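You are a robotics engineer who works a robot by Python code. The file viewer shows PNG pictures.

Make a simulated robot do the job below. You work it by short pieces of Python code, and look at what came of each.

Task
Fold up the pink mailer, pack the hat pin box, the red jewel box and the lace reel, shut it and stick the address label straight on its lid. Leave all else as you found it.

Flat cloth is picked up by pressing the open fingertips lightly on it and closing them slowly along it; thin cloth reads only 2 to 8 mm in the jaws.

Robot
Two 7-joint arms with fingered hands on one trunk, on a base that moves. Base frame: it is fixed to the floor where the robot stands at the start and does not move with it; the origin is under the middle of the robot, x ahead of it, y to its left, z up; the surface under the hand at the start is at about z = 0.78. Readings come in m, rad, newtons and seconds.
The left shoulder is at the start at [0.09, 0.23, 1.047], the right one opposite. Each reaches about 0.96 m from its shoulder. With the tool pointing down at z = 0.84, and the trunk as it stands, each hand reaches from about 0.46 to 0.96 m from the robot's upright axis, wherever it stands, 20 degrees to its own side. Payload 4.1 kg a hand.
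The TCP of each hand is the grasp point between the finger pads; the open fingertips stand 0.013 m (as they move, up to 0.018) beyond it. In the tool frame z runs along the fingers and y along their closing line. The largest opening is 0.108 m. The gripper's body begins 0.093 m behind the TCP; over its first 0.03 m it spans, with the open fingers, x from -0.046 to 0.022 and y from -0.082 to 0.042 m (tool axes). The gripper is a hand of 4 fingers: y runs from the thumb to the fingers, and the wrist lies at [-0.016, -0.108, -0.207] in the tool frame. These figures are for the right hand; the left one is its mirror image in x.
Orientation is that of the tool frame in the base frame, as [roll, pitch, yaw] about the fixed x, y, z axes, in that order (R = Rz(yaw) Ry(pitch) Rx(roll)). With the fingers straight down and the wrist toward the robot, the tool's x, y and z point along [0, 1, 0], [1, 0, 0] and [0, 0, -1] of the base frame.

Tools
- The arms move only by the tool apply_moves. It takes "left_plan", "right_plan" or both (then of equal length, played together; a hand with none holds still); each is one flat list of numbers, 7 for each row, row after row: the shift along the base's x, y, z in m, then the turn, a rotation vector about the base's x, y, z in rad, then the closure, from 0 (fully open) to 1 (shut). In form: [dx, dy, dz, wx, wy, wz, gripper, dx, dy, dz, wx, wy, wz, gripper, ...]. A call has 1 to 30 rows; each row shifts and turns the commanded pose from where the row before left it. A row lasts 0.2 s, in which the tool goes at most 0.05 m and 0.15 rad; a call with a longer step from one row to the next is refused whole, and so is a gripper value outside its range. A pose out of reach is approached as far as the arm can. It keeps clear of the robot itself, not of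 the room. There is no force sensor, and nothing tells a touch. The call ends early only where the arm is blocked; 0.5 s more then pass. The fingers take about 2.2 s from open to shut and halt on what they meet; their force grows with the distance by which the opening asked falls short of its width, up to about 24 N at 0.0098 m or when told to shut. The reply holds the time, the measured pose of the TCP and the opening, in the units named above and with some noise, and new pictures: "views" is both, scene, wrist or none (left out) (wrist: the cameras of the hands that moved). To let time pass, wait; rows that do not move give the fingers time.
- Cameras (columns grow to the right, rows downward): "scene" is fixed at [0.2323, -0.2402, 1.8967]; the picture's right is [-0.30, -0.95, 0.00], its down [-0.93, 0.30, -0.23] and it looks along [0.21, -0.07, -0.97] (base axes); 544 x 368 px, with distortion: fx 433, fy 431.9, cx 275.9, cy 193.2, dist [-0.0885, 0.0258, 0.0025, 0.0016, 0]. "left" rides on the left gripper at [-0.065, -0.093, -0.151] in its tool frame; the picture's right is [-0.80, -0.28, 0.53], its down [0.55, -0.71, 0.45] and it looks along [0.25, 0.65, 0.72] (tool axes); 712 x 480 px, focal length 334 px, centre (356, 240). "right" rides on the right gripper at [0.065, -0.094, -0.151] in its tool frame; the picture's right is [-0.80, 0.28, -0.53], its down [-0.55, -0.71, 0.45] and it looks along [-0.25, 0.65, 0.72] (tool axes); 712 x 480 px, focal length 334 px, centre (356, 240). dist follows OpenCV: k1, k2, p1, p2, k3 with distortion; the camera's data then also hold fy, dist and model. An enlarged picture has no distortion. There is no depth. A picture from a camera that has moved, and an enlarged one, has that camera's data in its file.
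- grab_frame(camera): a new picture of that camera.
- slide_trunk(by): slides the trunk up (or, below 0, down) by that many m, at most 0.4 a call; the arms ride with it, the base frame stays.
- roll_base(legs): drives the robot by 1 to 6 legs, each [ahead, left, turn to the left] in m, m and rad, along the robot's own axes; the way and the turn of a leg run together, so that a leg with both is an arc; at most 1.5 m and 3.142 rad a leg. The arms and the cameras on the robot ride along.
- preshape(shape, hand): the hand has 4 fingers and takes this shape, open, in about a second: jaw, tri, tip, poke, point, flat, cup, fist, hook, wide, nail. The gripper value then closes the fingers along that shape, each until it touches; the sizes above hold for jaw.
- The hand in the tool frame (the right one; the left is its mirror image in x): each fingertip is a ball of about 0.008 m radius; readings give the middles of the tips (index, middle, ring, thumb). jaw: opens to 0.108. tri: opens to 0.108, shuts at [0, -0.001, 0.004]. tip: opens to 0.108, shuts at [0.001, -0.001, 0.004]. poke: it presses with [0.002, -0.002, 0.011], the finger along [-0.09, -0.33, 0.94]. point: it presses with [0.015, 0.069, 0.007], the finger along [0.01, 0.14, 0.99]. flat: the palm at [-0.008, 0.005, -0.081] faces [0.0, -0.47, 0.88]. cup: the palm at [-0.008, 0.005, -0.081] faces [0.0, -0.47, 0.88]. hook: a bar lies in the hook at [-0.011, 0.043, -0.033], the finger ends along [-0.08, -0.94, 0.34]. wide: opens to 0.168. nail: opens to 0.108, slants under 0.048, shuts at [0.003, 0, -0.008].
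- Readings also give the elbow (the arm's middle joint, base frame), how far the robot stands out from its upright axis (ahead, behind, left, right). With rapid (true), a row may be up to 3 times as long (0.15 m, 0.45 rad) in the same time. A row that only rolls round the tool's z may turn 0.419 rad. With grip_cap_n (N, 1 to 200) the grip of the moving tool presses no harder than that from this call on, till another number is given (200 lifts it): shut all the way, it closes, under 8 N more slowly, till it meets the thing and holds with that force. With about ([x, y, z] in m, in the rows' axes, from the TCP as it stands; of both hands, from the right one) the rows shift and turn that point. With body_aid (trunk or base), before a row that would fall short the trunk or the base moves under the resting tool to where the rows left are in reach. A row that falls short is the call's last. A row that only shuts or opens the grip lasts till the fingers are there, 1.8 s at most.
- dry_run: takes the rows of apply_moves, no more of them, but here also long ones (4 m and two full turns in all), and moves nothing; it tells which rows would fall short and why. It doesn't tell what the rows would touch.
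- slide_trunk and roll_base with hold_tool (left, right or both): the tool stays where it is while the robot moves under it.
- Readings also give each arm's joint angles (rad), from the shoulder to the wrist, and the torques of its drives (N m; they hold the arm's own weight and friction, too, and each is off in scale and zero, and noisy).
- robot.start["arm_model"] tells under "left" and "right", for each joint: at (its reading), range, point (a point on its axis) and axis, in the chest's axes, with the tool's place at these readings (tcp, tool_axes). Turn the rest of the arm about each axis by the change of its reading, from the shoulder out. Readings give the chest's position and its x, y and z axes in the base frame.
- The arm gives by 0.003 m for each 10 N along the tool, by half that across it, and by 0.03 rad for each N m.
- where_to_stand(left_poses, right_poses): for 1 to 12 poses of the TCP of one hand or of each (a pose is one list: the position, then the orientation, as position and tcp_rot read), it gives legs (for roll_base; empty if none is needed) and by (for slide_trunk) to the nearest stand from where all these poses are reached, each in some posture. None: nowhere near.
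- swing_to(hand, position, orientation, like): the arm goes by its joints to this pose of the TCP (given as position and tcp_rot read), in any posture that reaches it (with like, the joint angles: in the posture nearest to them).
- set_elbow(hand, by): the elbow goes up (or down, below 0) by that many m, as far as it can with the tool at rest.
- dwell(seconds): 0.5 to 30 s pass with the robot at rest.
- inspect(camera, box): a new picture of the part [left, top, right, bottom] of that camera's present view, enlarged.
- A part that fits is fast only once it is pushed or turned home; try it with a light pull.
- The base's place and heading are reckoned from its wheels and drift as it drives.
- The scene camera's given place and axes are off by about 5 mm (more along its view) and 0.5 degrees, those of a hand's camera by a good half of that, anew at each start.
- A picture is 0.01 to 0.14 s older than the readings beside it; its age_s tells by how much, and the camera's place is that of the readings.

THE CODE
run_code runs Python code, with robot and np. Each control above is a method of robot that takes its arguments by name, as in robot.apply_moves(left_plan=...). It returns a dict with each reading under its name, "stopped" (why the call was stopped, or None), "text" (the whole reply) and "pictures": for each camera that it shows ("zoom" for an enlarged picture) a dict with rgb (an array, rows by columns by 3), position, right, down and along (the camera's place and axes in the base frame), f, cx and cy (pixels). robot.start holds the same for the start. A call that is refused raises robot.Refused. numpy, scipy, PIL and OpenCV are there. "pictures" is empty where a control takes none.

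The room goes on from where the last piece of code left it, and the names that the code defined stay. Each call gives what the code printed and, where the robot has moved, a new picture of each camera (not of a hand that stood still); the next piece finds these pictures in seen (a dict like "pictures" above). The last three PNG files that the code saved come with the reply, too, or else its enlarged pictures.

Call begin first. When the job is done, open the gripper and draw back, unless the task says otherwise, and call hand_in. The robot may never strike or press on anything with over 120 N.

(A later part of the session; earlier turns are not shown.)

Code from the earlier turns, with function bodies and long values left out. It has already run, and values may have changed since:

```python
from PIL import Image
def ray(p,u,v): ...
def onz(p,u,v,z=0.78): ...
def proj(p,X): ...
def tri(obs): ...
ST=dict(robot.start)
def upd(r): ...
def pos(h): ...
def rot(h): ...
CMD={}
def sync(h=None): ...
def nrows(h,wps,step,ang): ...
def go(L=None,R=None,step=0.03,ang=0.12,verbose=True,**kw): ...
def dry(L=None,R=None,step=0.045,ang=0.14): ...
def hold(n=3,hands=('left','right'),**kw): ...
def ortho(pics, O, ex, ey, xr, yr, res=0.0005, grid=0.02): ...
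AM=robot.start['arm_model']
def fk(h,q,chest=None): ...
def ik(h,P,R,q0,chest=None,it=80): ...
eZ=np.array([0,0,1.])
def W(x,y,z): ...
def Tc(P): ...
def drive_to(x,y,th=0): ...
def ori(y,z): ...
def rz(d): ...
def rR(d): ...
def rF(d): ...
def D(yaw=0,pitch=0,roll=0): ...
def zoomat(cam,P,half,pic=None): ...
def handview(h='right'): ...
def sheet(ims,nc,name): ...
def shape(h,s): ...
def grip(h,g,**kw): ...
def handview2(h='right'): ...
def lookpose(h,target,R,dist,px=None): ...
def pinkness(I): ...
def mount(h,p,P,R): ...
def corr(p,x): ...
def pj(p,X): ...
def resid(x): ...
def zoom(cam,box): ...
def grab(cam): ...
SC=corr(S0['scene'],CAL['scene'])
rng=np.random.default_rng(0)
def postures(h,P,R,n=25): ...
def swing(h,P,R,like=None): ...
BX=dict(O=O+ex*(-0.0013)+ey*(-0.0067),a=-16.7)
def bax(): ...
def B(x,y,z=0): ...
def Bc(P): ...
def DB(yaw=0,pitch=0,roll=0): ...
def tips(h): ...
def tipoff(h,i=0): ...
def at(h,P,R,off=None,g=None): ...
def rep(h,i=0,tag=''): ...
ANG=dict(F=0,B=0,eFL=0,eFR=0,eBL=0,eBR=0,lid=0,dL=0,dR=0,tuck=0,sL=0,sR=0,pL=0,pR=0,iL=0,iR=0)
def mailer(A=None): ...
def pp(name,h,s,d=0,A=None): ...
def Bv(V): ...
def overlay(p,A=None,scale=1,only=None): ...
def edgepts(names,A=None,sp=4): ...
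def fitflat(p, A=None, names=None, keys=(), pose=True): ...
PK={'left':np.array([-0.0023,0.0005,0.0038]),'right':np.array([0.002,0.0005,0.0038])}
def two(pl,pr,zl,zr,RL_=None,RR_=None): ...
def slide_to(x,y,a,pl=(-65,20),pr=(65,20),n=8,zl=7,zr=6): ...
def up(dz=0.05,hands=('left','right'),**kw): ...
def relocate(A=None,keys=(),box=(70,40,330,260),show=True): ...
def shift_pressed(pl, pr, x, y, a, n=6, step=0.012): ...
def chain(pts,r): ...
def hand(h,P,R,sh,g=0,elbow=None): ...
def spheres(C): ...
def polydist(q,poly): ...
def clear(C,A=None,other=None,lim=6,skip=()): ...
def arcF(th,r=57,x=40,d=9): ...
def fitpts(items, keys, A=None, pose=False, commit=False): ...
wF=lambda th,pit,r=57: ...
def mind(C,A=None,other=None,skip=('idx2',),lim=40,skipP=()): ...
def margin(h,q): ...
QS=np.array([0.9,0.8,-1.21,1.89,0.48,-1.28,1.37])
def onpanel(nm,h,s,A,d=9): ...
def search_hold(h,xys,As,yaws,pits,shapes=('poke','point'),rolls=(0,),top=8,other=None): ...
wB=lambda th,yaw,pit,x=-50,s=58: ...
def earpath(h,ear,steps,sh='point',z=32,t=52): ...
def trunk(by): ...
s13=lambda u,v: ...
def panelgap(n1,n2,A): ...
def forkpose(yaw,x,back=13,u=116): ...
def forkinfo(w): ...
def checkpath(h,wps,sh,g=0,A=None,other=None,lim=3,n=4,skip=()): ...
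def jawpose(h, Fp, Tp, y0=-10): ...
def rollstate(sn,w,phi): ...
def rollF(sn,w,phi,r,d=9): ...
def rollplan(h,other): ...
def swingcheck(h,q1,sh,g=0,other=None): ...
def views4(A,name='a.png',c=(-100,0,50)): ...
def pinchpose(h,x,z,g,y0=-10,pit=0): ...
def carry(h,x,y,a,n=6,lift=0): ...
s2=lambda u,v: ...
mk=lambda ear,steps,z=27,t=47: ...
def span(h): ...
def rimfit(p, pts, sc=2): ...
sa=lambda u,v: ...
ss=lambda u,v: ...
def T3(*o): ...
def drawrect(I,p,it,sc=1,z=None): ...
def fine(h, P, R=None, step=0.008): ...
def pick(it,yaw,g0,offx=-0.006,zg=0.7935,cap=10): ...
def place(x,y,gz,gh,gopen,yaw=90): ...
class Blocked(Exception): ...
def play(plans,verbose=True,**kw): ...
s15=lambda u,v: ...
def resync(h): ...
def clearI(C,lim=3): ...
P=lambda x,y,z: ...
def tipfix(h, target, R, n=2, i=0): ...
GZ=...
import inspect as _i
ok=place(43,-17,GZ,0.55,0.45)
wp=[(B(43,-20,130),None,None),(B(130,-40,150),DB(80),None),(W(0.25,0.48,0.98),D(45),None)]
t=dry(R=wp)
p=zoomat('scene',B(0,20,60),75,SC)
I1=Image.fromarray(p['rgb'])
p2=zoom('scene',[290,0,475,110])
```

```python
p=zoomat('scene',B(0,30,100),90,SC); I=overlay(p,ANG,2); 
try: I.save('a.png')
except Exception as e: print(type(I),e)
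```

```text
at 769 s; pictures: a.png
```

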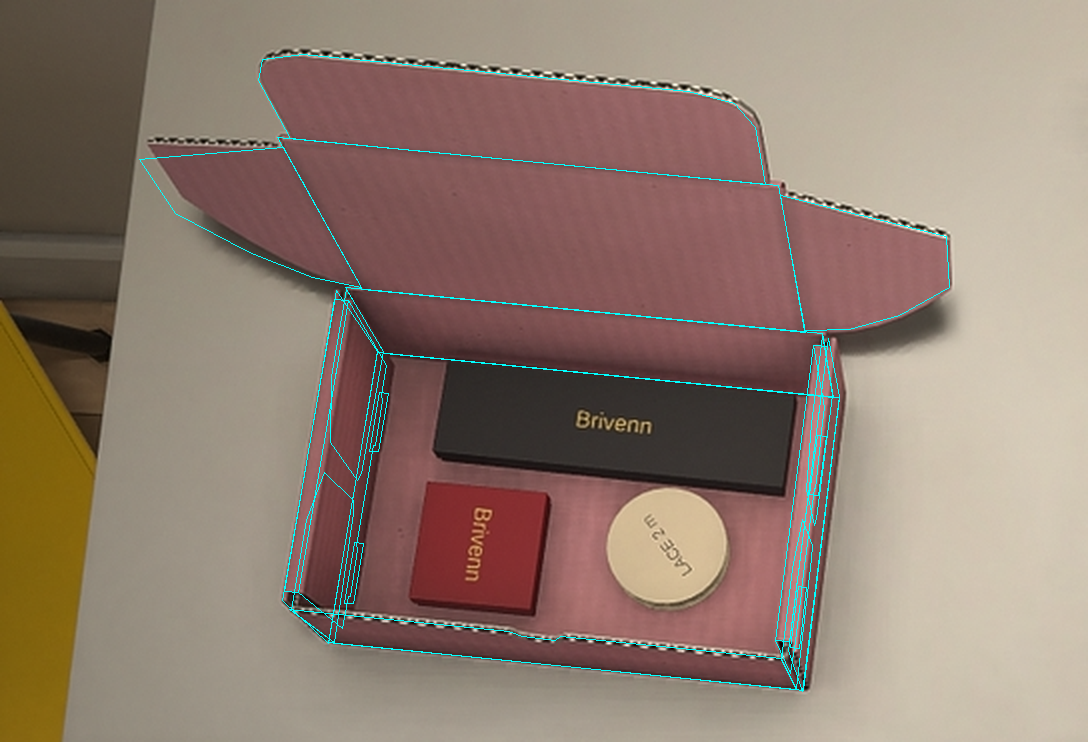

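```python
o=fitpts([(p,'dL',(105,64),s2((149,143)) if True else None)],['dL'],commit=True)
def dustpath(h,phis,u=78,t=47,rest=0,pit=55,yaw0=80,yaw1=55,lid0=None):
    nm='dL' if h=='left' else 'dR'; sx=-1 if h=='left' else 1; out=[]; As=[]
    lid0=ANG['lid'] if lid0 is None else lid0
    for ph in phis:
        M=0.09*np.clip((ph-rest)/35,0,1); th=lid0+35*(M/(t+4)*np.cos(np.radians(ph))*u)/0.14
        A={'lid':th,nm:ph}; yaw=sx*np.interp(ph,[0,120],[yaw0,yaw1])
        out.append(at(h,onpanel(nm,u,t,A),DB(yaw,pit),PK[h])); As.append(A)
    return out,As
for pit in (30,45,60,75):
  for y0,y1 in ((80,55),(95,60),(110,70)):
    w,As=dustpath('left',[-10,10,30,50,70,90,105,118],rest=-10,pit=pit,yaw0=y0,yaw1=y1)
    cl={}
    for wi,A in zip(w,As):
        for k,v in clear(hand('left',wi[0],wi[1],'poke'),A,None,8).items(): cl[k]=min(v,cl.get(k,99))
    q=np.array(ST['left_joint angles']); ms=[]
    for wi in w:
        q,e,_=ik('left',wi[0],wi[1],q,it=50); ms.append((round(margin('left',q),2),round(float(e),3)))
    print(pit,y0,y1,cl,min(ms),max(m[1] for m in ms))
print([round(A['lid']) for A in As])
```

```text
Traceback (most recent call last):
  File "code113", line 1, in <module>
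    o=fitpts([(p,'dL',(105,64),s2((149,143)) if True else None)],['dL'],commit=True)
                               ~~^^^^^^^^^^^
TypeError: <lambda>() missing 1 required positional argument: 'v'
at 769 s; pictures: none, as the robot has not moved
```

```python
o=fitpts([(p,'dL',(105,64),s2(149,143))],['dL'],commit=True)
def dustpath(h,phis,u=78,t=47,rest=0,pit=55,yaw0=80,yaw1=55,lid0=None):
    nm='dL' if h=='left' else 'dR'; sx=-1 if h=='left' else 1; out=[]; As=[]
    lid0=ANG['lid'] if lid0 is None else lid0
    for ph in phis:
        M=0.09*np.clip((ph-rest)/35,0,1); th=lid0+35*(M/(t+4)*np.cos(np.radians(ph))*u)/0.14
        A={'lid':th,nm:ph}; yaw=sx*np.interp(ph,[0,120],[yaw0,yaw1])
        out.append(at(h,onpanel(nm,u,t,A),DB(yaw,pit),PK[h])); As.append(A)
    return out,As
for pit in (30,45,60,75):
  for y0,y1 in ((80,55),(95,60),(110,70)):
    w,As=dustpath('left',[-10,10,30,50,70,90,105,118],rest=-10,pit=pit,yaw0=y0,yaw1=y1)
    cl={}
    for wi,A in zip(w,As):
        for k,v in clear(hand('left',wi[0],wi[1],'poke'),A,None,8).items(): cl[k]=min(v,cl.get(k,99))
    q=np.array(ST['left_joint angles']); ms=[]
    for wi in w:
        q,e,_=ik('left',wi[0],wi[1],q,it=50); ms.append((round(margin('left',q),2),round(float(e),3)))
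    print(pit,y0,y1,cl,min(ms),max(m[1] for m in ms))
print([round(A['lid']) for A in As])
```

```text
{'dL': -7.3} pose [] res [-2. -1.]
30 80 55 {'thumb2-dL': 1, 'idx0-dL': 0, 'mid2-dL': 8, 'mid1-dL': 5, 'thumb1-dL': 5, 'idx2-dL': -4, 'idx1-dL': -5, 'mid0-dL': 5} (0.02, 0.209) 0.209
30 95 60 {'thumb2-dL': 1, 'idx0-dL': 0, 'thumb1-dL': 6, 'idx2-dL': -4, 'idx1-dL': -5, 'mid0-dL': 2, 'mid1-dL': 2} (0.02, 0.055) 0.334
30 110 70 {'idx1-dL': -5, 'idx2-dL': -4, 'thumb2-dL': 4, 'idx0-dL': 0, 'mid0-dL': 0, 'mid1-dL': 0, 'ring1-dL': 4, 'ring0-dL': 4} (0.02, 0.126) 0.419
45 80 55 {'thumb2-dL': 6, 'idx0-dL': 1, 'mid2-dL': 6, 'mid1-dL': 5, 'thumb1-dL': 7, 'idx2-dL': -1, 'idx1-dL': -6} (0.02, 0.068) 0.158
45 95 60 {'idx1-dL': -5, 'idx2-dL': -1, 'thumb2-dL': 7, 'idx0-dL': 2} (0.02, 0.032) 0.277
45 110 70 {'idx1-dL': -3, 'idx2-dL': -1, 'idx0-dL': 3} (0.02, 0.117) 0.391
60 80 55 {'idx0-dL': 1, 'mid1-dL': 7, 'thumb1-dL': 8, 'idx2-dL': -3, 'idx1-dL': -9} (0.02, 0.027) 0.137
60 95 60 {'idx1-dL': -5, 'idx2-dL': -2, 'idx0-dL': 2} (0.02, 0.011) 0.235
60 110 70 {'idx1-dL': -2, 'idx2-dL': -1, 'idx0-dL': 4} (0.02, 0.017) 0.328
75 80 55 {'thumb2-dL': 6, 'idx0-dL': 2, 'thumb1-dL': 5, 'idx2-dL': -4, 'idx1-dL': -9} (0.08, 0.088) 0.131
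75 95 60 {'idx1-dL': -5, 'idx2-dL': -2, 'idx0-dL': 3, 'thumb1-dL': 8} (0.02, 0.071) 0.208
75 110 70 {'idx1-dL': -1, 'idx2-dL': 0, 'idx0-dL': 7} (0.02, 0.101) 0.279
[-1, 19, 29, 21, 11, -1, -10, -17]
at 769 s; pictures: none, as the robot has not moved
```

```python
def chestat(dx=0,dy=0,dz=0,da=0):
    return (np.array(ST['chest position'])+W(dx,dy,dz), rz(da).as_matrix()@np.array(ST['chest axes']).T)
def track(h,w,seeds=None,chest=None,n=6):
    lo,hi=np.array(AM[h]['range']).T; best=None
    S=[np.array(QS),np.array(ST[h+'_joint angles'])]+[rng.uniform(lo,hi)*0.8 for _ in range(n)] if seeds is None else seeds
    for q in S:
        q,e,_=ik(h,w[0][0],w[0][1],q,chest,it=60)
        if e>0.003: continue
        q0=q; m=margin(h,q); E=e; j6=abs(q[5])
        for wi in w[1:]:
            q,e,_=ik(h,wi[0],wi[1],q,chest,it=30); m=min(m,margin(h,q)); E=max(E,e); j6=min(j6,abs(q[5]))
        s=(E<0.003,min(m,j6))
        if best is None or s>best[0]: best=(s,round(m,2),round(j6,2),round(float(E),3),np.round(q0,2),np.round(q,2))
    return best
print(QS,Tc(np.array(ST['chest position'])))
import time; t0=time.time()
for pit,y0,y1 in ((45,80,55),(60,80,55),(45,95,60),(30,70,45)):
    w,As=dustpath('left',[-10,30,70,118],rest=-10,pit=pit,yaw0=y0,yaw1=y1)
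    for d in ((0,0,0),(0,0.12,0),(-0.1,0.12,0)):
        print(pit,y0,y1,d,track('left',w,chest=chestat(*d),n=3))
print(time.time()-t0)
```

```text
[ 0.9   0.8  -1.21  1.89  0.48 -1.28  1.37] [-0.0508 -0.0749  1.289 ]
45 80 55 (0, 0, 0) None
45 80 55 (0, 0.12, 0) ((np.True_, np.float64(0.4433363191906225)), 0.63, np.float64(0.44), 0.0, array([ 0.78,  0.56, -0.77,  0.67, -0.6 ,  1.31,  1.23]), array([ 0.47,  0.7 , -0.75,  1.45, -0.68,  0.44,  1.45]))
45 80 55 (-0.1, 0.12, 0) ((np.True_, np.float64(0.37119243944746144)), 0.69, np.float64(0.37), 0.0, array([ 0.75,  0.38, -0.54,  0.73, -0.92,  1.22,  1.35]), array([ 0.51,  0.51, -0.74,  1.41, -1.01,  0.37,  1.69]))
60 80 55 (0, 0, 0) None
60 80 55 (0, 0.12, 0) ((np.True_, 0.47733431080884614), 0.48, np.float64(0.51), 0.0, array([ 0.89,  0.55, -1.43,  0.51,  0.26,  1.48,  0.9 ]), array([ 0.47,  0.73, -0.94,  1.49,  0.2 ,  0.51,  0.62]))
60 80 55 (-0.1, 0.12, 0) ((np.True_, np.float64(0.36469758012472225)), 0.64, np.float64(0.36), 0.0, array([ 0.87,  0.48, -1.3 ,  0.68,  0.14,  1.24,  0.9 ]), array([ 0.48,  0.52, -0.9 ,  1.47,  0.05,  0.36,  0.65]))
45 95 60 (0, 0, 0) None
45 95 60 (0, 0.12, 0) None
45 95 60 (-0.1, 0.12, 0) ((np.True_, 0.36998656083332326), 0.37, np.float64(0.75), 0.0, array([ 0.98,  0.25, -0.1 ,  0.57,  1.78, -1.64, -1.63]), array([ 0.41,  0.31, -0.38,  1.72,  1.35, -0.75, -0.8 ]))
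30 70 45 (0, 0, 0) None
30 70 45 (0, 0.12, 0) ((np.True_, 0.6001523484041478), 0.6, np.float64(0.86), 0.0, array([ 0.59,  0.47, -0.19,  1.42,  1.55, -1.23, -1.01]), array([ 0.35,  0.44, -0.4 ,  1.91,  0.85, -0.86, -0.25]))
30 70 45 (-0.1, 0.12, 0) ((np.True_, 0.6097362330006912), 0.61, np.float64(0.79), 0.0, array([ 0.65,  0.44, -0.42,  1.47,  1.5 , -1.01, -0.87]), array([ 0.44,  0.33, -0.59,  1.85,  0.59, -0.81, -0.03]))
7.349301338195801
at 769 s; pictures: none, as the robot has not moved
```

```python
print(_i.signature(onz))
for uv,z in (((225,318),0.3),((225,318),0.1),((185,243),0.0),((90,266),0.0),((152,366),0.3),((292,366),0.3)):
    print(uv,z,Tc(onz(SC,*uv,z)))
r=upd(robot.roll_base(legs=[[0.15,0,0]])); sync(); print(r['stopped'],ST['robot x, y, heading'],Tc(np.array(ST['chest position'])),Tc(pos('left')),Tc(pos('right')))
```

```text
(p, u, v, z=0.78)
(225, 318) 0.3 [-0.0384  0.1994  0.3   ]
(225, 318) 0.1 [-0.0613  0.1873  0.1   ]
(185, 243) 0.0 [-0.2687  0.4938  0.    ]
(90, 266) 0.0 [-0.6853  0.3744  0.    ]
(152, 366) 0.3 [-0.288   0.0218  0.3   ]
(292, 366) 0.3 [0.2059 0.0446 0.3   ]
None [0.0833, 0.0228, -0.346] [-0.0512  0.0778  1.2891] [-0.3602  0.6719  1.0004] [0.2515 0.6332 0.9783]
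at 771 s; pictures: scene, right, left
```

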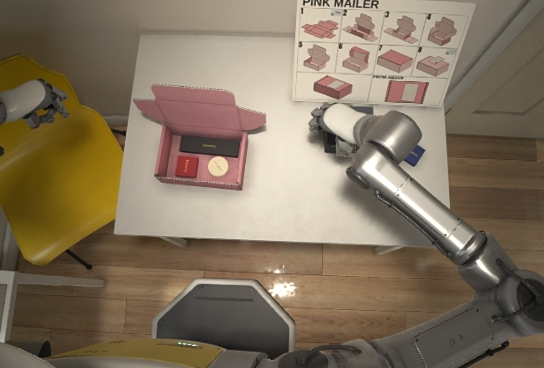

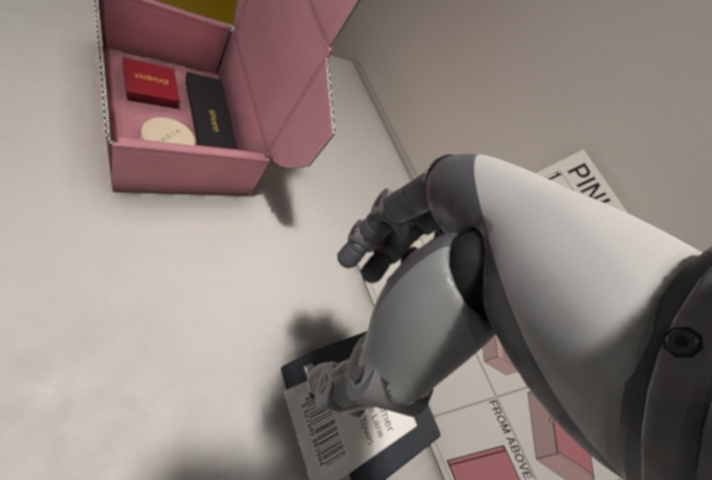

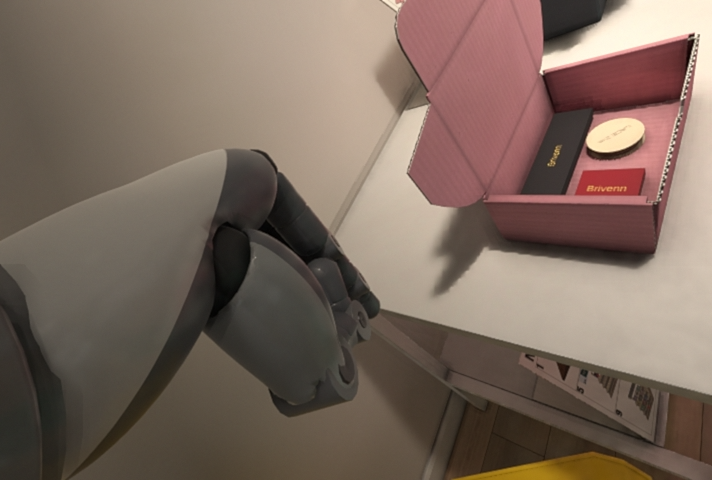

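```python
z=zoom('left',[490,320,712,470]); Image.fromarray(z['rgb']).save('a.png')
pl=grab('left'); pr=grab('right')
sheet([overlay(pl,ANG,1),overlay(pr,ANG,1)],2,'b.png')
for uv in ((525,357),(660,440)):
    o,d=ray(pl,*uv); print(Tc(o),Tc(o+d)-Tc(o),Tc(onz(pl,*uv,0.0)))
```

```text
[-0.3961  0.5438  1.1326] [ 0.2491  0.2917 -0.9235] [-0.0906  0.9016  0.    ]
[-0.3961  0.5438  1.1326] [ 0.1762  0.0325 -0.9838] [-0.1933  0.5812  0.    ]
at 771 s; pictures: a.png, b.png
```

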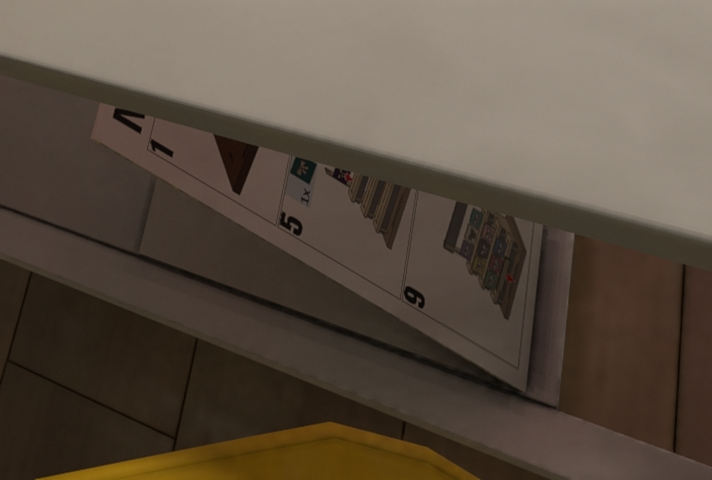

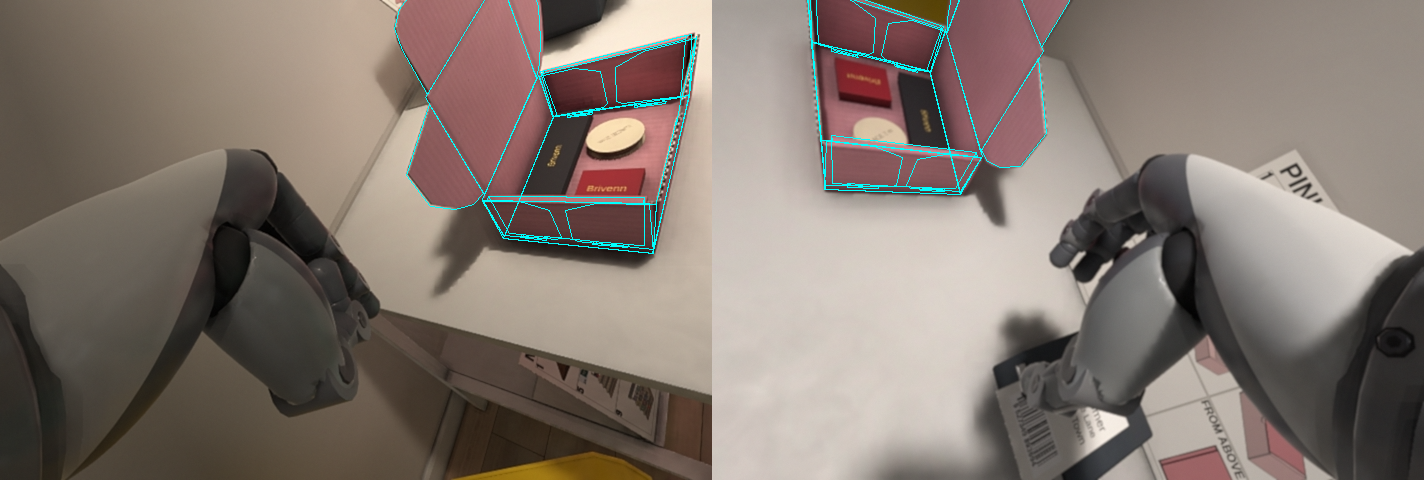

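```python
pw=lambda z,g:pinchpose('right',104,z,g,y0=-25)
wp=[(W(0.17,0.55,0.98),DB(65),0.7),pw(125,0.7),pw(85,0.7),pw(57,0.7)]
checkpath('right',wp,'jaw',0.7,lim=8); t=dry(R=wp); print(t[:200])
wL,AsL=dustpath('left',[-7,5,18,30,45,60,75,90,100,110,116],u=75,t=48,rest=-7,pit=42,yaw0=80,yaw1=52)
R0=wL[0][1]; pre=[(wL[0][0]+bax()[1]*0.025-bax()[0]*0.09+eZ*0.03,R0,None),(wL[0][0]+bax()[1]*0.025,R0,None)]
b=track('left',pre+wL,n=6); print(b)
for q,m,el in postures('left',pre[0][0],R0,n=14): print(np.round(q,2),round(m,2),el, track('left',pre+wL,seeds=[q])[1:4])
```

```text
clearance: {}
every row is in reach
right fingertips at the last pose, as now bent (base frame): [[0.559, -0.204, 0.837], [0.577, -0.211, 0.838], [0.593, -0.217, 0.842], [0.541, -0.278, 0.839]]
((np.True_, 0.4541415955801451), 0.45, np.float64(0.74), 0.0, array([ 0.7 ,  0.57, -0.04,  1.02,  1.91, -1.55, -1.38]), array([ 0.23,  0.47, -0.31,  1.95,  1.25, -0.74, -0.64]))
[ 0.81  0.72 -0.87  0.66 -0.5   1.41  1.22] 0.6 [-0.4889  0.4326  1.1111] (0.65, np.float64(0.17), 0.0)
[ 1.33  0.77 -2.12  0.64 -2.51 -1.44 -2.12] 0.35 [-0.4592  0.505   1.2527] (0.35, np.float64(0.28), 0.0)
[ 0.71  0.58 -0.07  1.02  1.94 -1.54 -1.39] 0.47 [-0.4677  0.4203  1.0754] (0.47, np.float64(0.74), 0.0)
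at 771 s; pictures: scene
```

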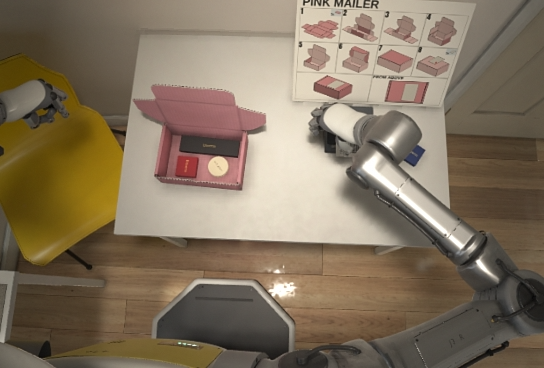

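```python
w=(W(-0.42,0.60,1.12),None,None); t=dry(L=w); print(t[:100]); go(L=w)
Ps=W(-0.40,0.66,1.10)
q1,e,_=ik('left',Ps,R0,[0.71,0.58,-0.07,1.02,1.94,-1.54,-1.39]); print(q1,e)
c=swingcheck('left',q1,'poke')
if not c: swing('left',Ps,R0,like=q1)
```

```text
every row is in reach
left fingertips at the last pose, as now bent (base frame): [[0.706, 0.186, 1.
left pos [0.7053 0.1902 1.1218] err [-0.0022  0.0007  0.0018] rerr 0.002 w 0.0002
[ 0.4747  0.8783  0.1366  1.4918  2.188  -1.5876 -1.0577] 6.750675967347246e-16
swing clearance {}
None [-0.3994  0.6604  1.1003] [ 0.0002 -0.0007  0.0003] [0.461, 0.956, 0.056, 1.496, 2.274, -1.52, -1.114]
at 777 s; pictures: scene, left
```

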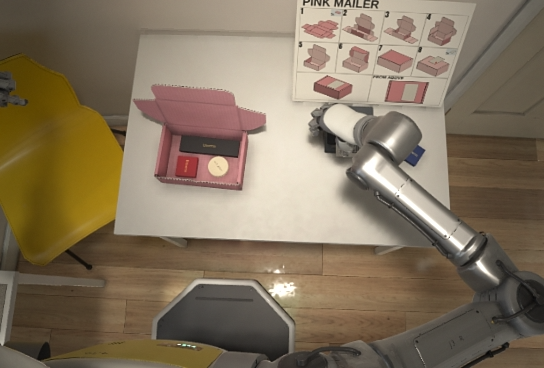

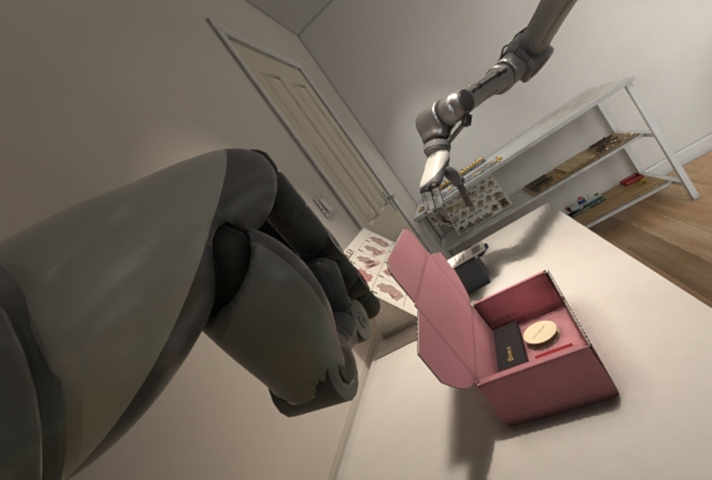

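```python
t=dry(R=wp); print(t[:60]); assert t.startswith('every')
go(R=wp[:2]); eR_=fine('right',wp[2][0]); print(eR_*1000)
go(R=(wp[3][0]-eR_,None,None),step=0.008); print(span('right'))
grip('right',1.0,grip_cap_n=200); print(span('right'),ST['right_grip_width'])
checkpath('left',pre,'poke',lim=6); t=dry(L=pre+wL); print(t[:200])
if t.startswith('every'): go(L=pre[0]); go(L=pre[1],step=0.015); rep('left')
```

```text
every row is in reach
right fingertips at the last pose, as 
right pos [ 0.5536 -0.2423  0.9103] err [0.0009 0.     0.0013] rerr 0.003 w 0.0334
[0.9766 0.4006 1.75  ]
right pos [ 0.5513 -0.2418  0.8405] err [-0.0004  0.0009  0.0013] rerr 0.005 w 0.0334
(49.3, [[79.9, -16.8, 55.7], [129.2, -24.6, 55.8]])
(20.3, [[96.8, -16.6, 56.9], [117.1, -25.9, 57.7]]) 0.0015
clearance: {}
every row is in reach
left fingertips at the last pose, as now bent (base frame): [[0.697, -0.101, 0.94], [0.699, -0.059, 0.978], [0.714, -0.046, 0.982], [0.685, -0.067, 0.974]]
left pos [0.8206 0.0116 0.9598] err [-0.0002 -0.0004 -0.001 ] rerr 0.004 w 0.0002
left pos [ 0.7832 -0.0697  0.9322] err [-0.0013  0.0007  0.0014] rerr 0.002 w 0.0002
 [-143.   114.   149.5] [-1.3  0.7  1.4] [-0.003, 0.0014, 0.0036] [16.55, 9.29, 4.78, 4.98, 1.08, -0.03, 0.02]
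at 789 s; pictures: scene, right, left
```

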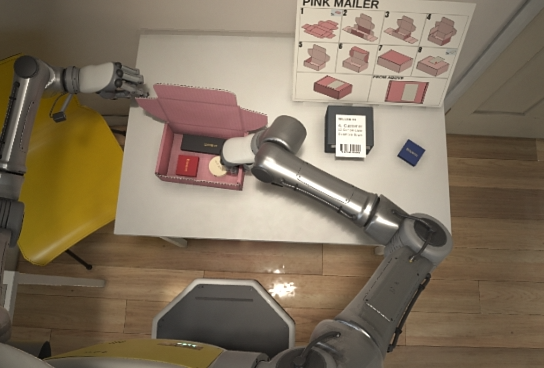

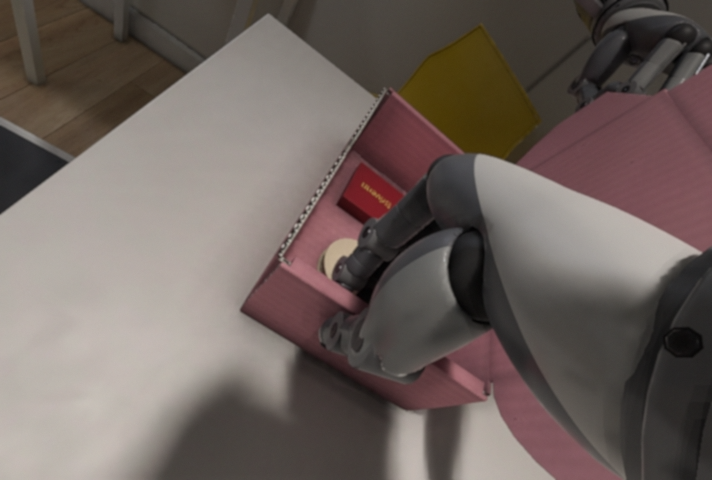

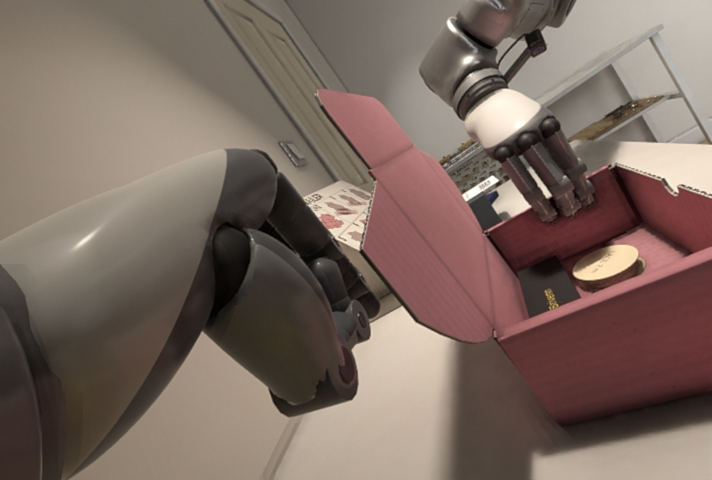

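```python
BX['O']=BX['O']+bax()[0]*0.0025
wL,AsL=dustpath('left',[-7,5,18,30,45,60,75,90,100,110,116],u=75,t=48,rest=-7,pit=42,yaw0=80,yaw1=52)
for A in AsL[2:6]: print(clear(hand('right',pos('right'),rot('right'),'jaw',1.0),A,None,3,skip=('idx2','mid2','ring2','thumb2','idx1','mid1','ring1','thumb1')))
go(L=wL[:7],step=0.012); rep('left')
pl=grab('left'); z=zoomat('scene',B(0,30,100),90,SC); sheet([overlay(pl,AsL[6],1),overlay(z,AsL[6],1.3)],2,'a.png')
```

```text
{}
{'palm-dR': 2}
{}
{}
left pos [ 0.6856 -0.0572  0.9286] err [-0.0003 -0.0002  0.0014] rerr 0.002 w 0.0002
 [-118.3   20.   145. ] [-0.3 -0.2  1.4] [-0.0032, -0.0003, 0.0032] [10.67, 6.33, 4.8, 5.22, 1.09, 0.23, -0.03]
at 793 s; pictures: scene, left, a.png
```

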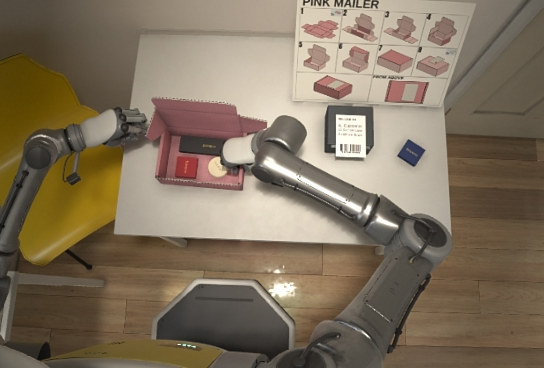

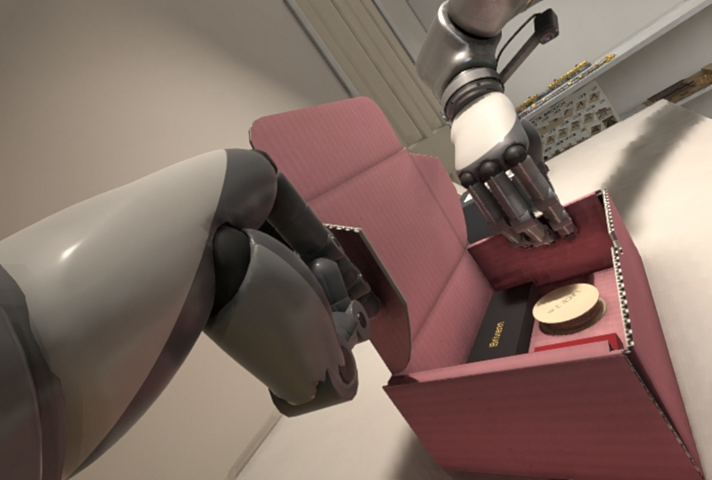

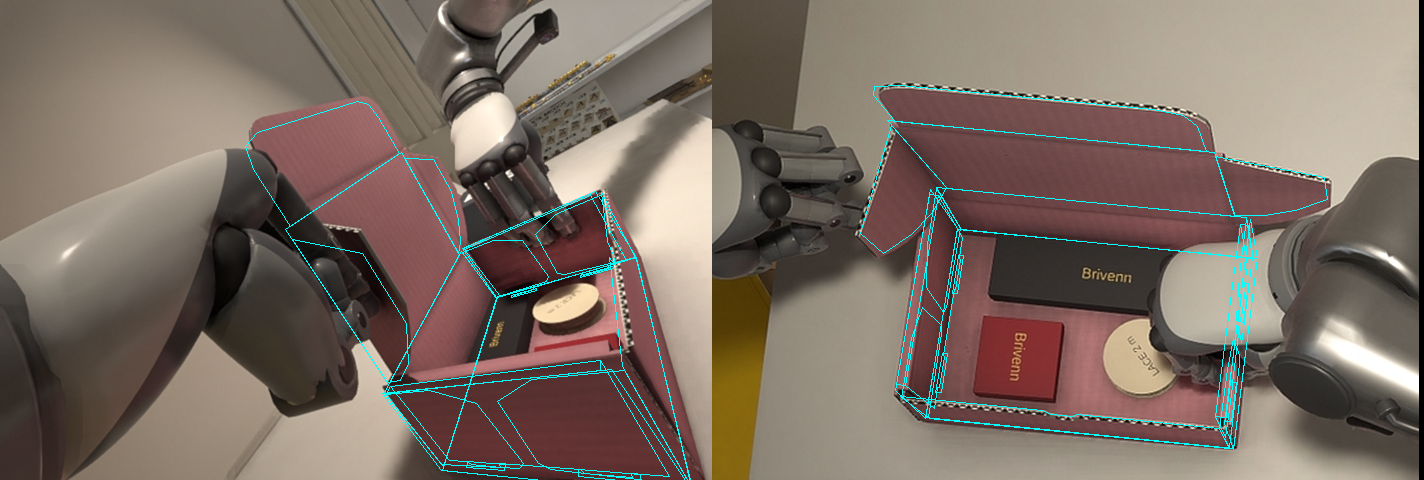

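```python
w2,As2=dustpath('left',[90,100,106,112],u=75,t=48,rest=-7,pit=42,yaw0=80,yaw1=52)
go(L=w2,step=0.01); rep('left'); hold(2,('left',),verbose=False)
pl=grab('left'); z=zoomat('scene',B(0,30,100),90,SC); I=[overlay(pl,As2[-1],1),overlay(z,As2[-1],1.3)]
back=[at('left',onpanel('dL',75,48,{'lid':0,'dL':a}),w2[0][1],PK['left']) for a in (90,65)]
go(L=back,step=0.012); go(L=(CMD['left'][0]-bax()[0]*0.03,None))
pl=grab('left'); z=zoomat('scene',B(0,30,100),90,SC); A={'dL':78}; I+=[overlay(pl,A,1),overlay(z,A,1.3)]; sheet(I,2,'a.png')
```

```text
left pos [ 0.694  -0.0943  0.9422] err [-0.0012  0.0004  0.0007] rerr 0.001 w 0.0002
 [-86.5  44.9 159.3] [-1.2  0.4  0.7] [-0.0024, 0.0015, 0.0039] [10.97, 4.93, 4.52, 5.62, 0.6, 0.77, 0.14]
left pos [ 0.7021 -0.0575  0.9333] err [ 0.0004 -0.0016  0.0001] rerr 0.004 w 0.0002
left pos [ 0.7127 -0.0286  0.9327] err [-0.0011 -0.0001 -0.0005] rerr 0.003 w 0.0002
at 799 s; pictures: scene, left, a.png
```

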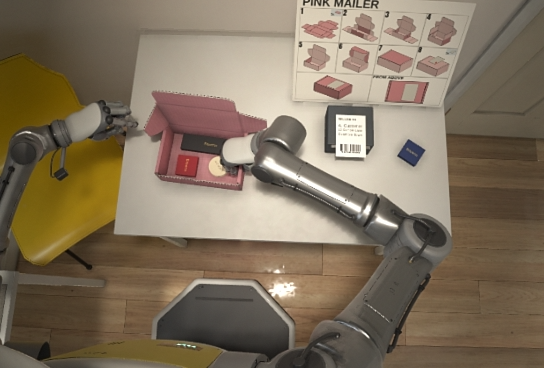

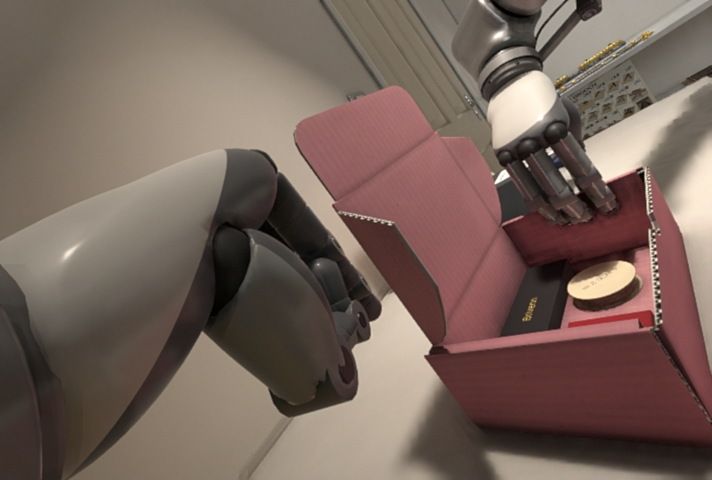

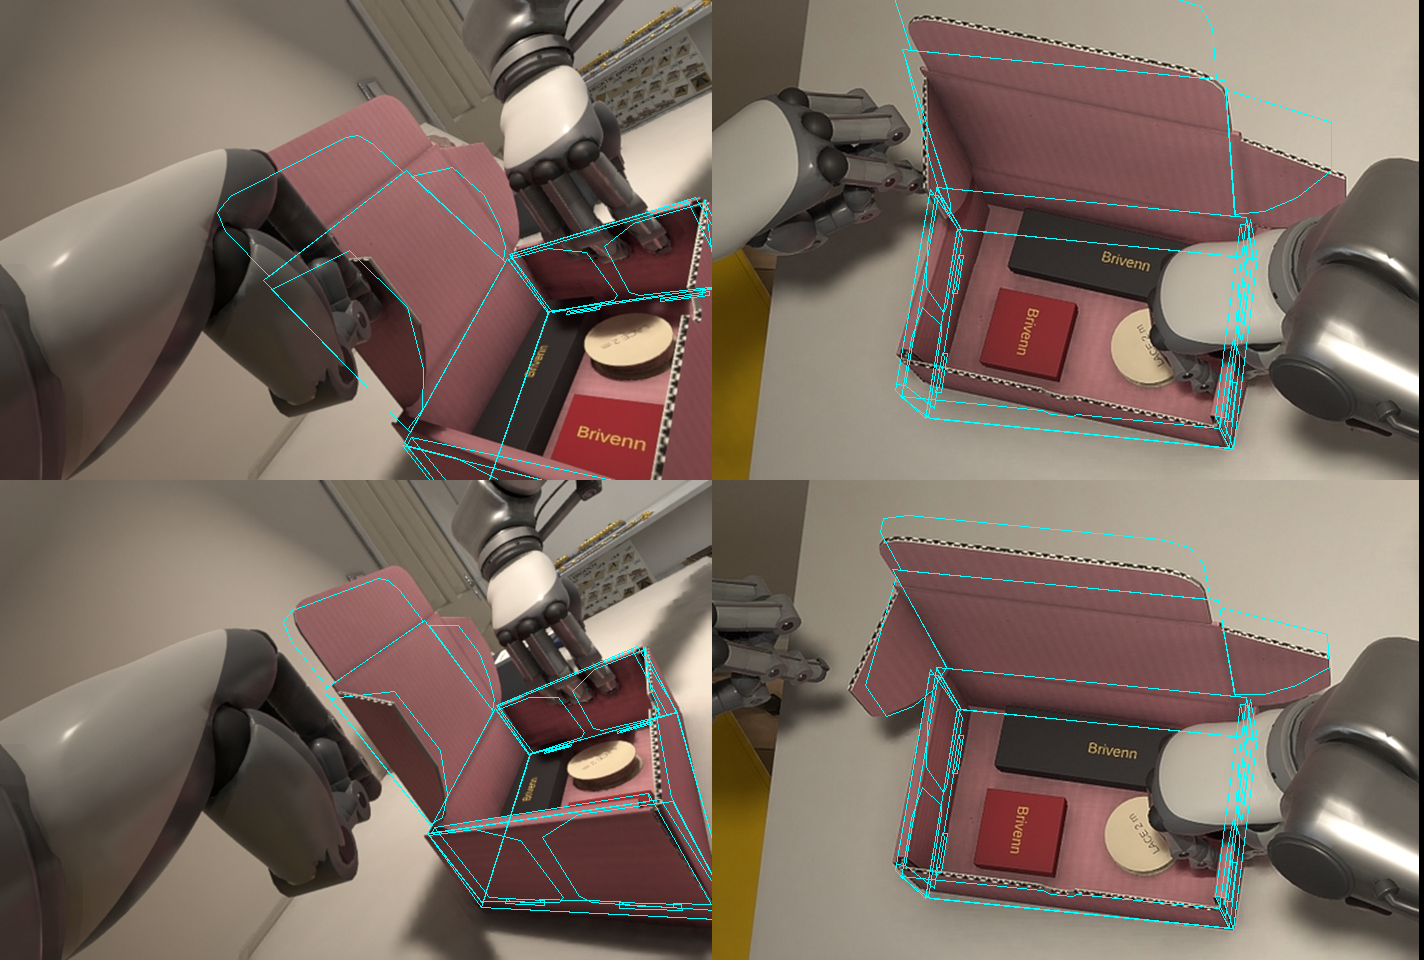

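```python
sL=lambda u,v:(u,v-480)
sS=lambda u,v:((u-712+0.5)/1.3-0.5,(v-480+0.5)/1.3-0.5)
items=[(pl,'dL',(105,64),sL(393,707)),(pl,'dL',(127,0),sL(339,692)),(z,'dL',(105,64),sS(850,688)),(z,'dL',(59,64),sS(870,716)),(z,'dR',(105,64),sS(1329,654)),(z,'lid',(97,135),sS(1219,622)),
 (pl,'sL',(70,74),sL(425,833)),(pl,'sL',(-70,74),sL(655,805)),(pl,'sR',(-70,74),sL(645,644)),(z,'sL',(-70,74),sS(895,861)),(z,'base',(107.5,0),sS(1231,928))]
fitpts(items,['dL','lid'],pose=True,commit=True)
sheet([overlay(pl,ANG,1),overlay(z,ANG,1.3)],2,'a.png')
```

```text
{'dL': 66.6, 'lid': 4.1} pose [ 0.1 -0.2 -1.5] res [-1. -1. -1.  1. -1.  1.  1. -1. -0.  1. -0.  1.  1. -1. -2. -1. -3.  1. -1.  4. -0.  4.]
at 799 s; pictures: a.png
```

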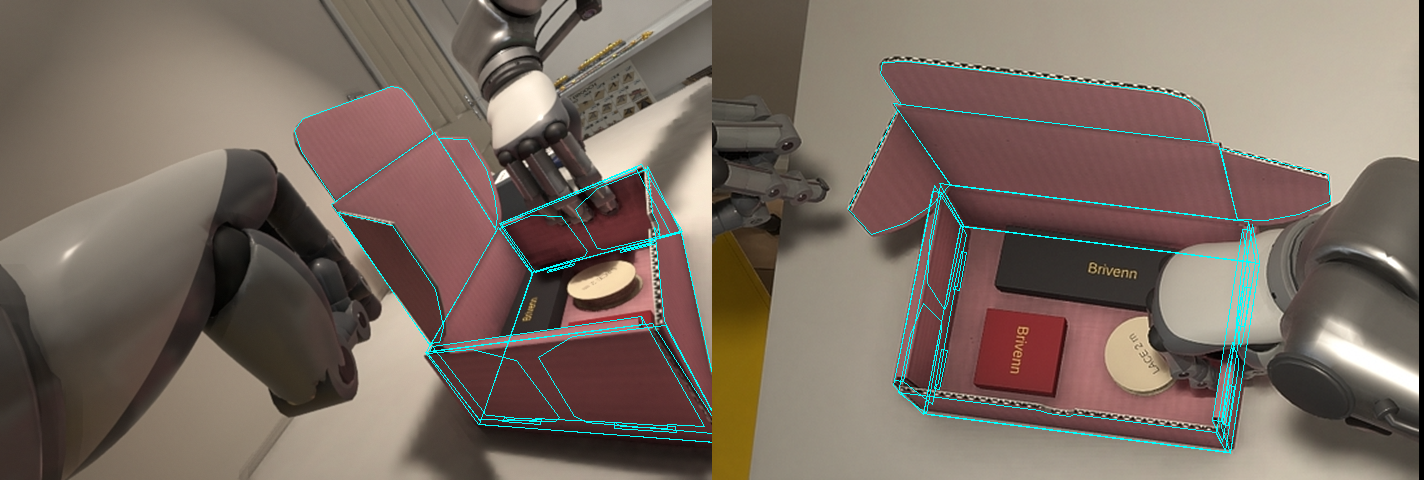

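```python
Rl=DB(-58,42)
def tipw(x,y,z,R=None,h='left'): return at(h,B(x,y,z),R or Rl,PK[h])
w=[tipw(-135,26,147),tipw(-110,23,147),tipw(-92,26,149),tipw(-76,33,151)]
t=dry(L=w); print(t[:40]); go(L=w,step=0.01); rep('left'); hold(2,('left',),verbose=False)
pl=grab('left'); z=zoomat('scene',B(0,30,100),90,SC); A={'dL':114,'lid':0}; I=[overlay(pl,A,1),overlay(z,A,1.3)]
go(L=[w[2],w[1],w[0],tipw(-160,35,150)],step=0.012)
pl=grab('left'); z=zoomat('scene',B(0,30,100),90,SC); A={'dL':80}; I+=[overlay(pl,A,1),overlay(z,A,1.3)]; sheet(I,2,'a.png')
```

```text
every row is in reach
left fingertips at
left pos [ 0.678  -0.1032  0.9352] err [-0.0026 -0.0014  0.0007] rerr 0.002 w 0.0002
 [-73.9  31.9 151.6] [-2.6 -1.4  0.7] [-0.0016, 0.0005, 0.0039] [10.68, 5.96, 4.94, 5.41, 0.36, 0.88, 0.07]
left pos [ 0.7169 -0.0269  0.9343] err [-0.0015 -0.0002  0.0008] rerr 0.004 w 0.0002
at 805 s; pictures: scene, left, a.png
```

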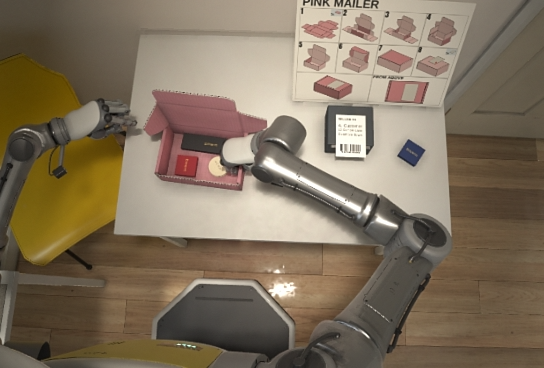

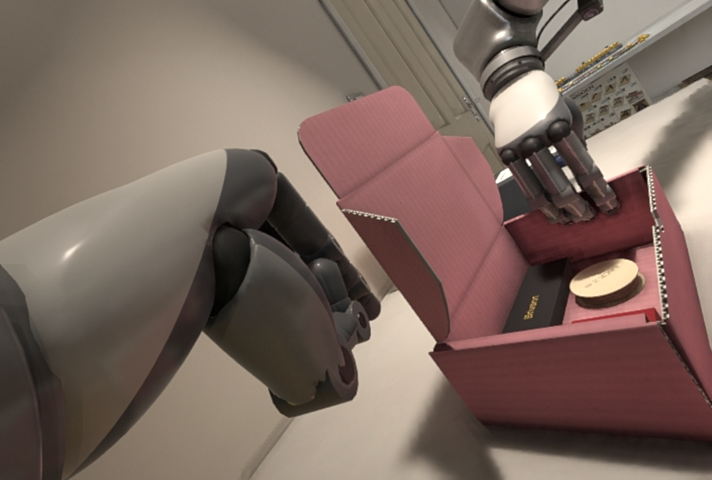

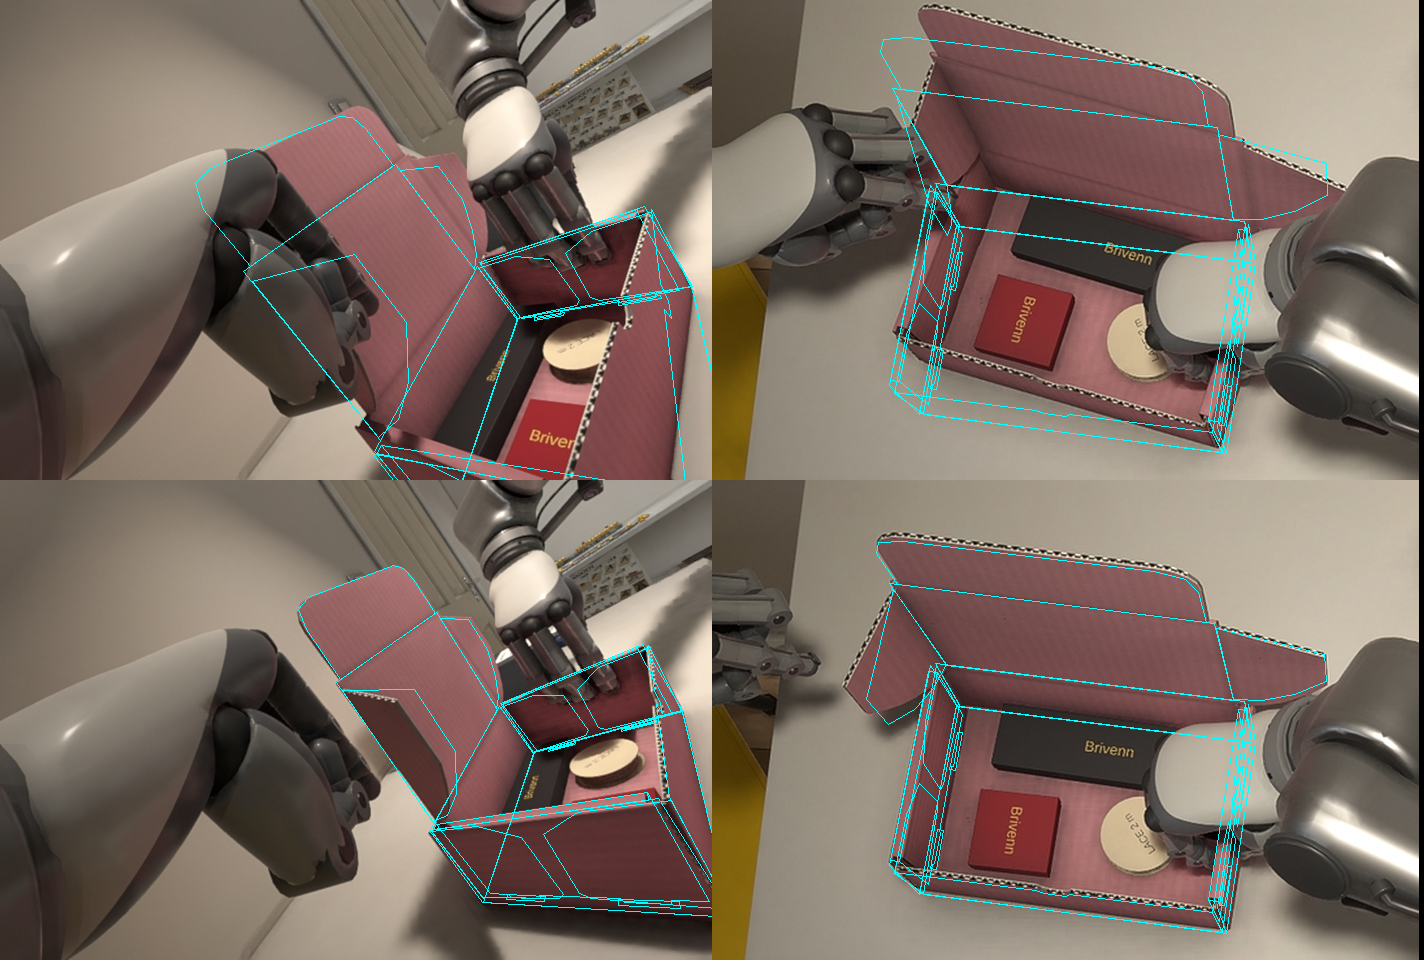

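```python
grip('right',0.7); up(0.07,('right',),step=0.015)
wR=(W(0.19,0.56,1.0),DB(60,20),None); wl=(W(-0.36,0.52,1.0),DB(-35,25),None)
checkpath('right',[wR],'jaw',0.7,lim=10); checkpath('left',[wl],'poke',lim=10); t=dry(L=wl,R=wR); print(t[:60])
go(L=wl,R=wR); shape('right','poke'); shape('left','jaw'); grip('left',0.7)
print(ST['left_joint angles'],ST['right_joint angles'])
pl=grab('left'); pr=grab('right'); z=zoomat('scene',B(0,30,100),90,SC); sheet([overlay(pl,ANG,1),overlay(pr,ANG,1),overlay(z,ANG,1.3)],2,'a.png')
```

```text
clearance: {}
clearance: {}
every row is in reach
left fingertips at the last pose, as n
left pos [0.6099 0.1615 0.9997] err [-0.0019  0.0011 -0.0003] rerr 0.003 w 0.0002
right pos [ 0.4619 -0.3681  1.0008] err [0.0007 0.002  0.0008] rerr 0.004 w 0.0337
[-0.319, 0.927, 0.082, 2.478, 1.119, -0.794, -0.148] [0.112, 1.278, -0.426, 2.393, 1.182, -0.583, -0.042]
at 816 s; pictures: scene, right, left, a.png
```

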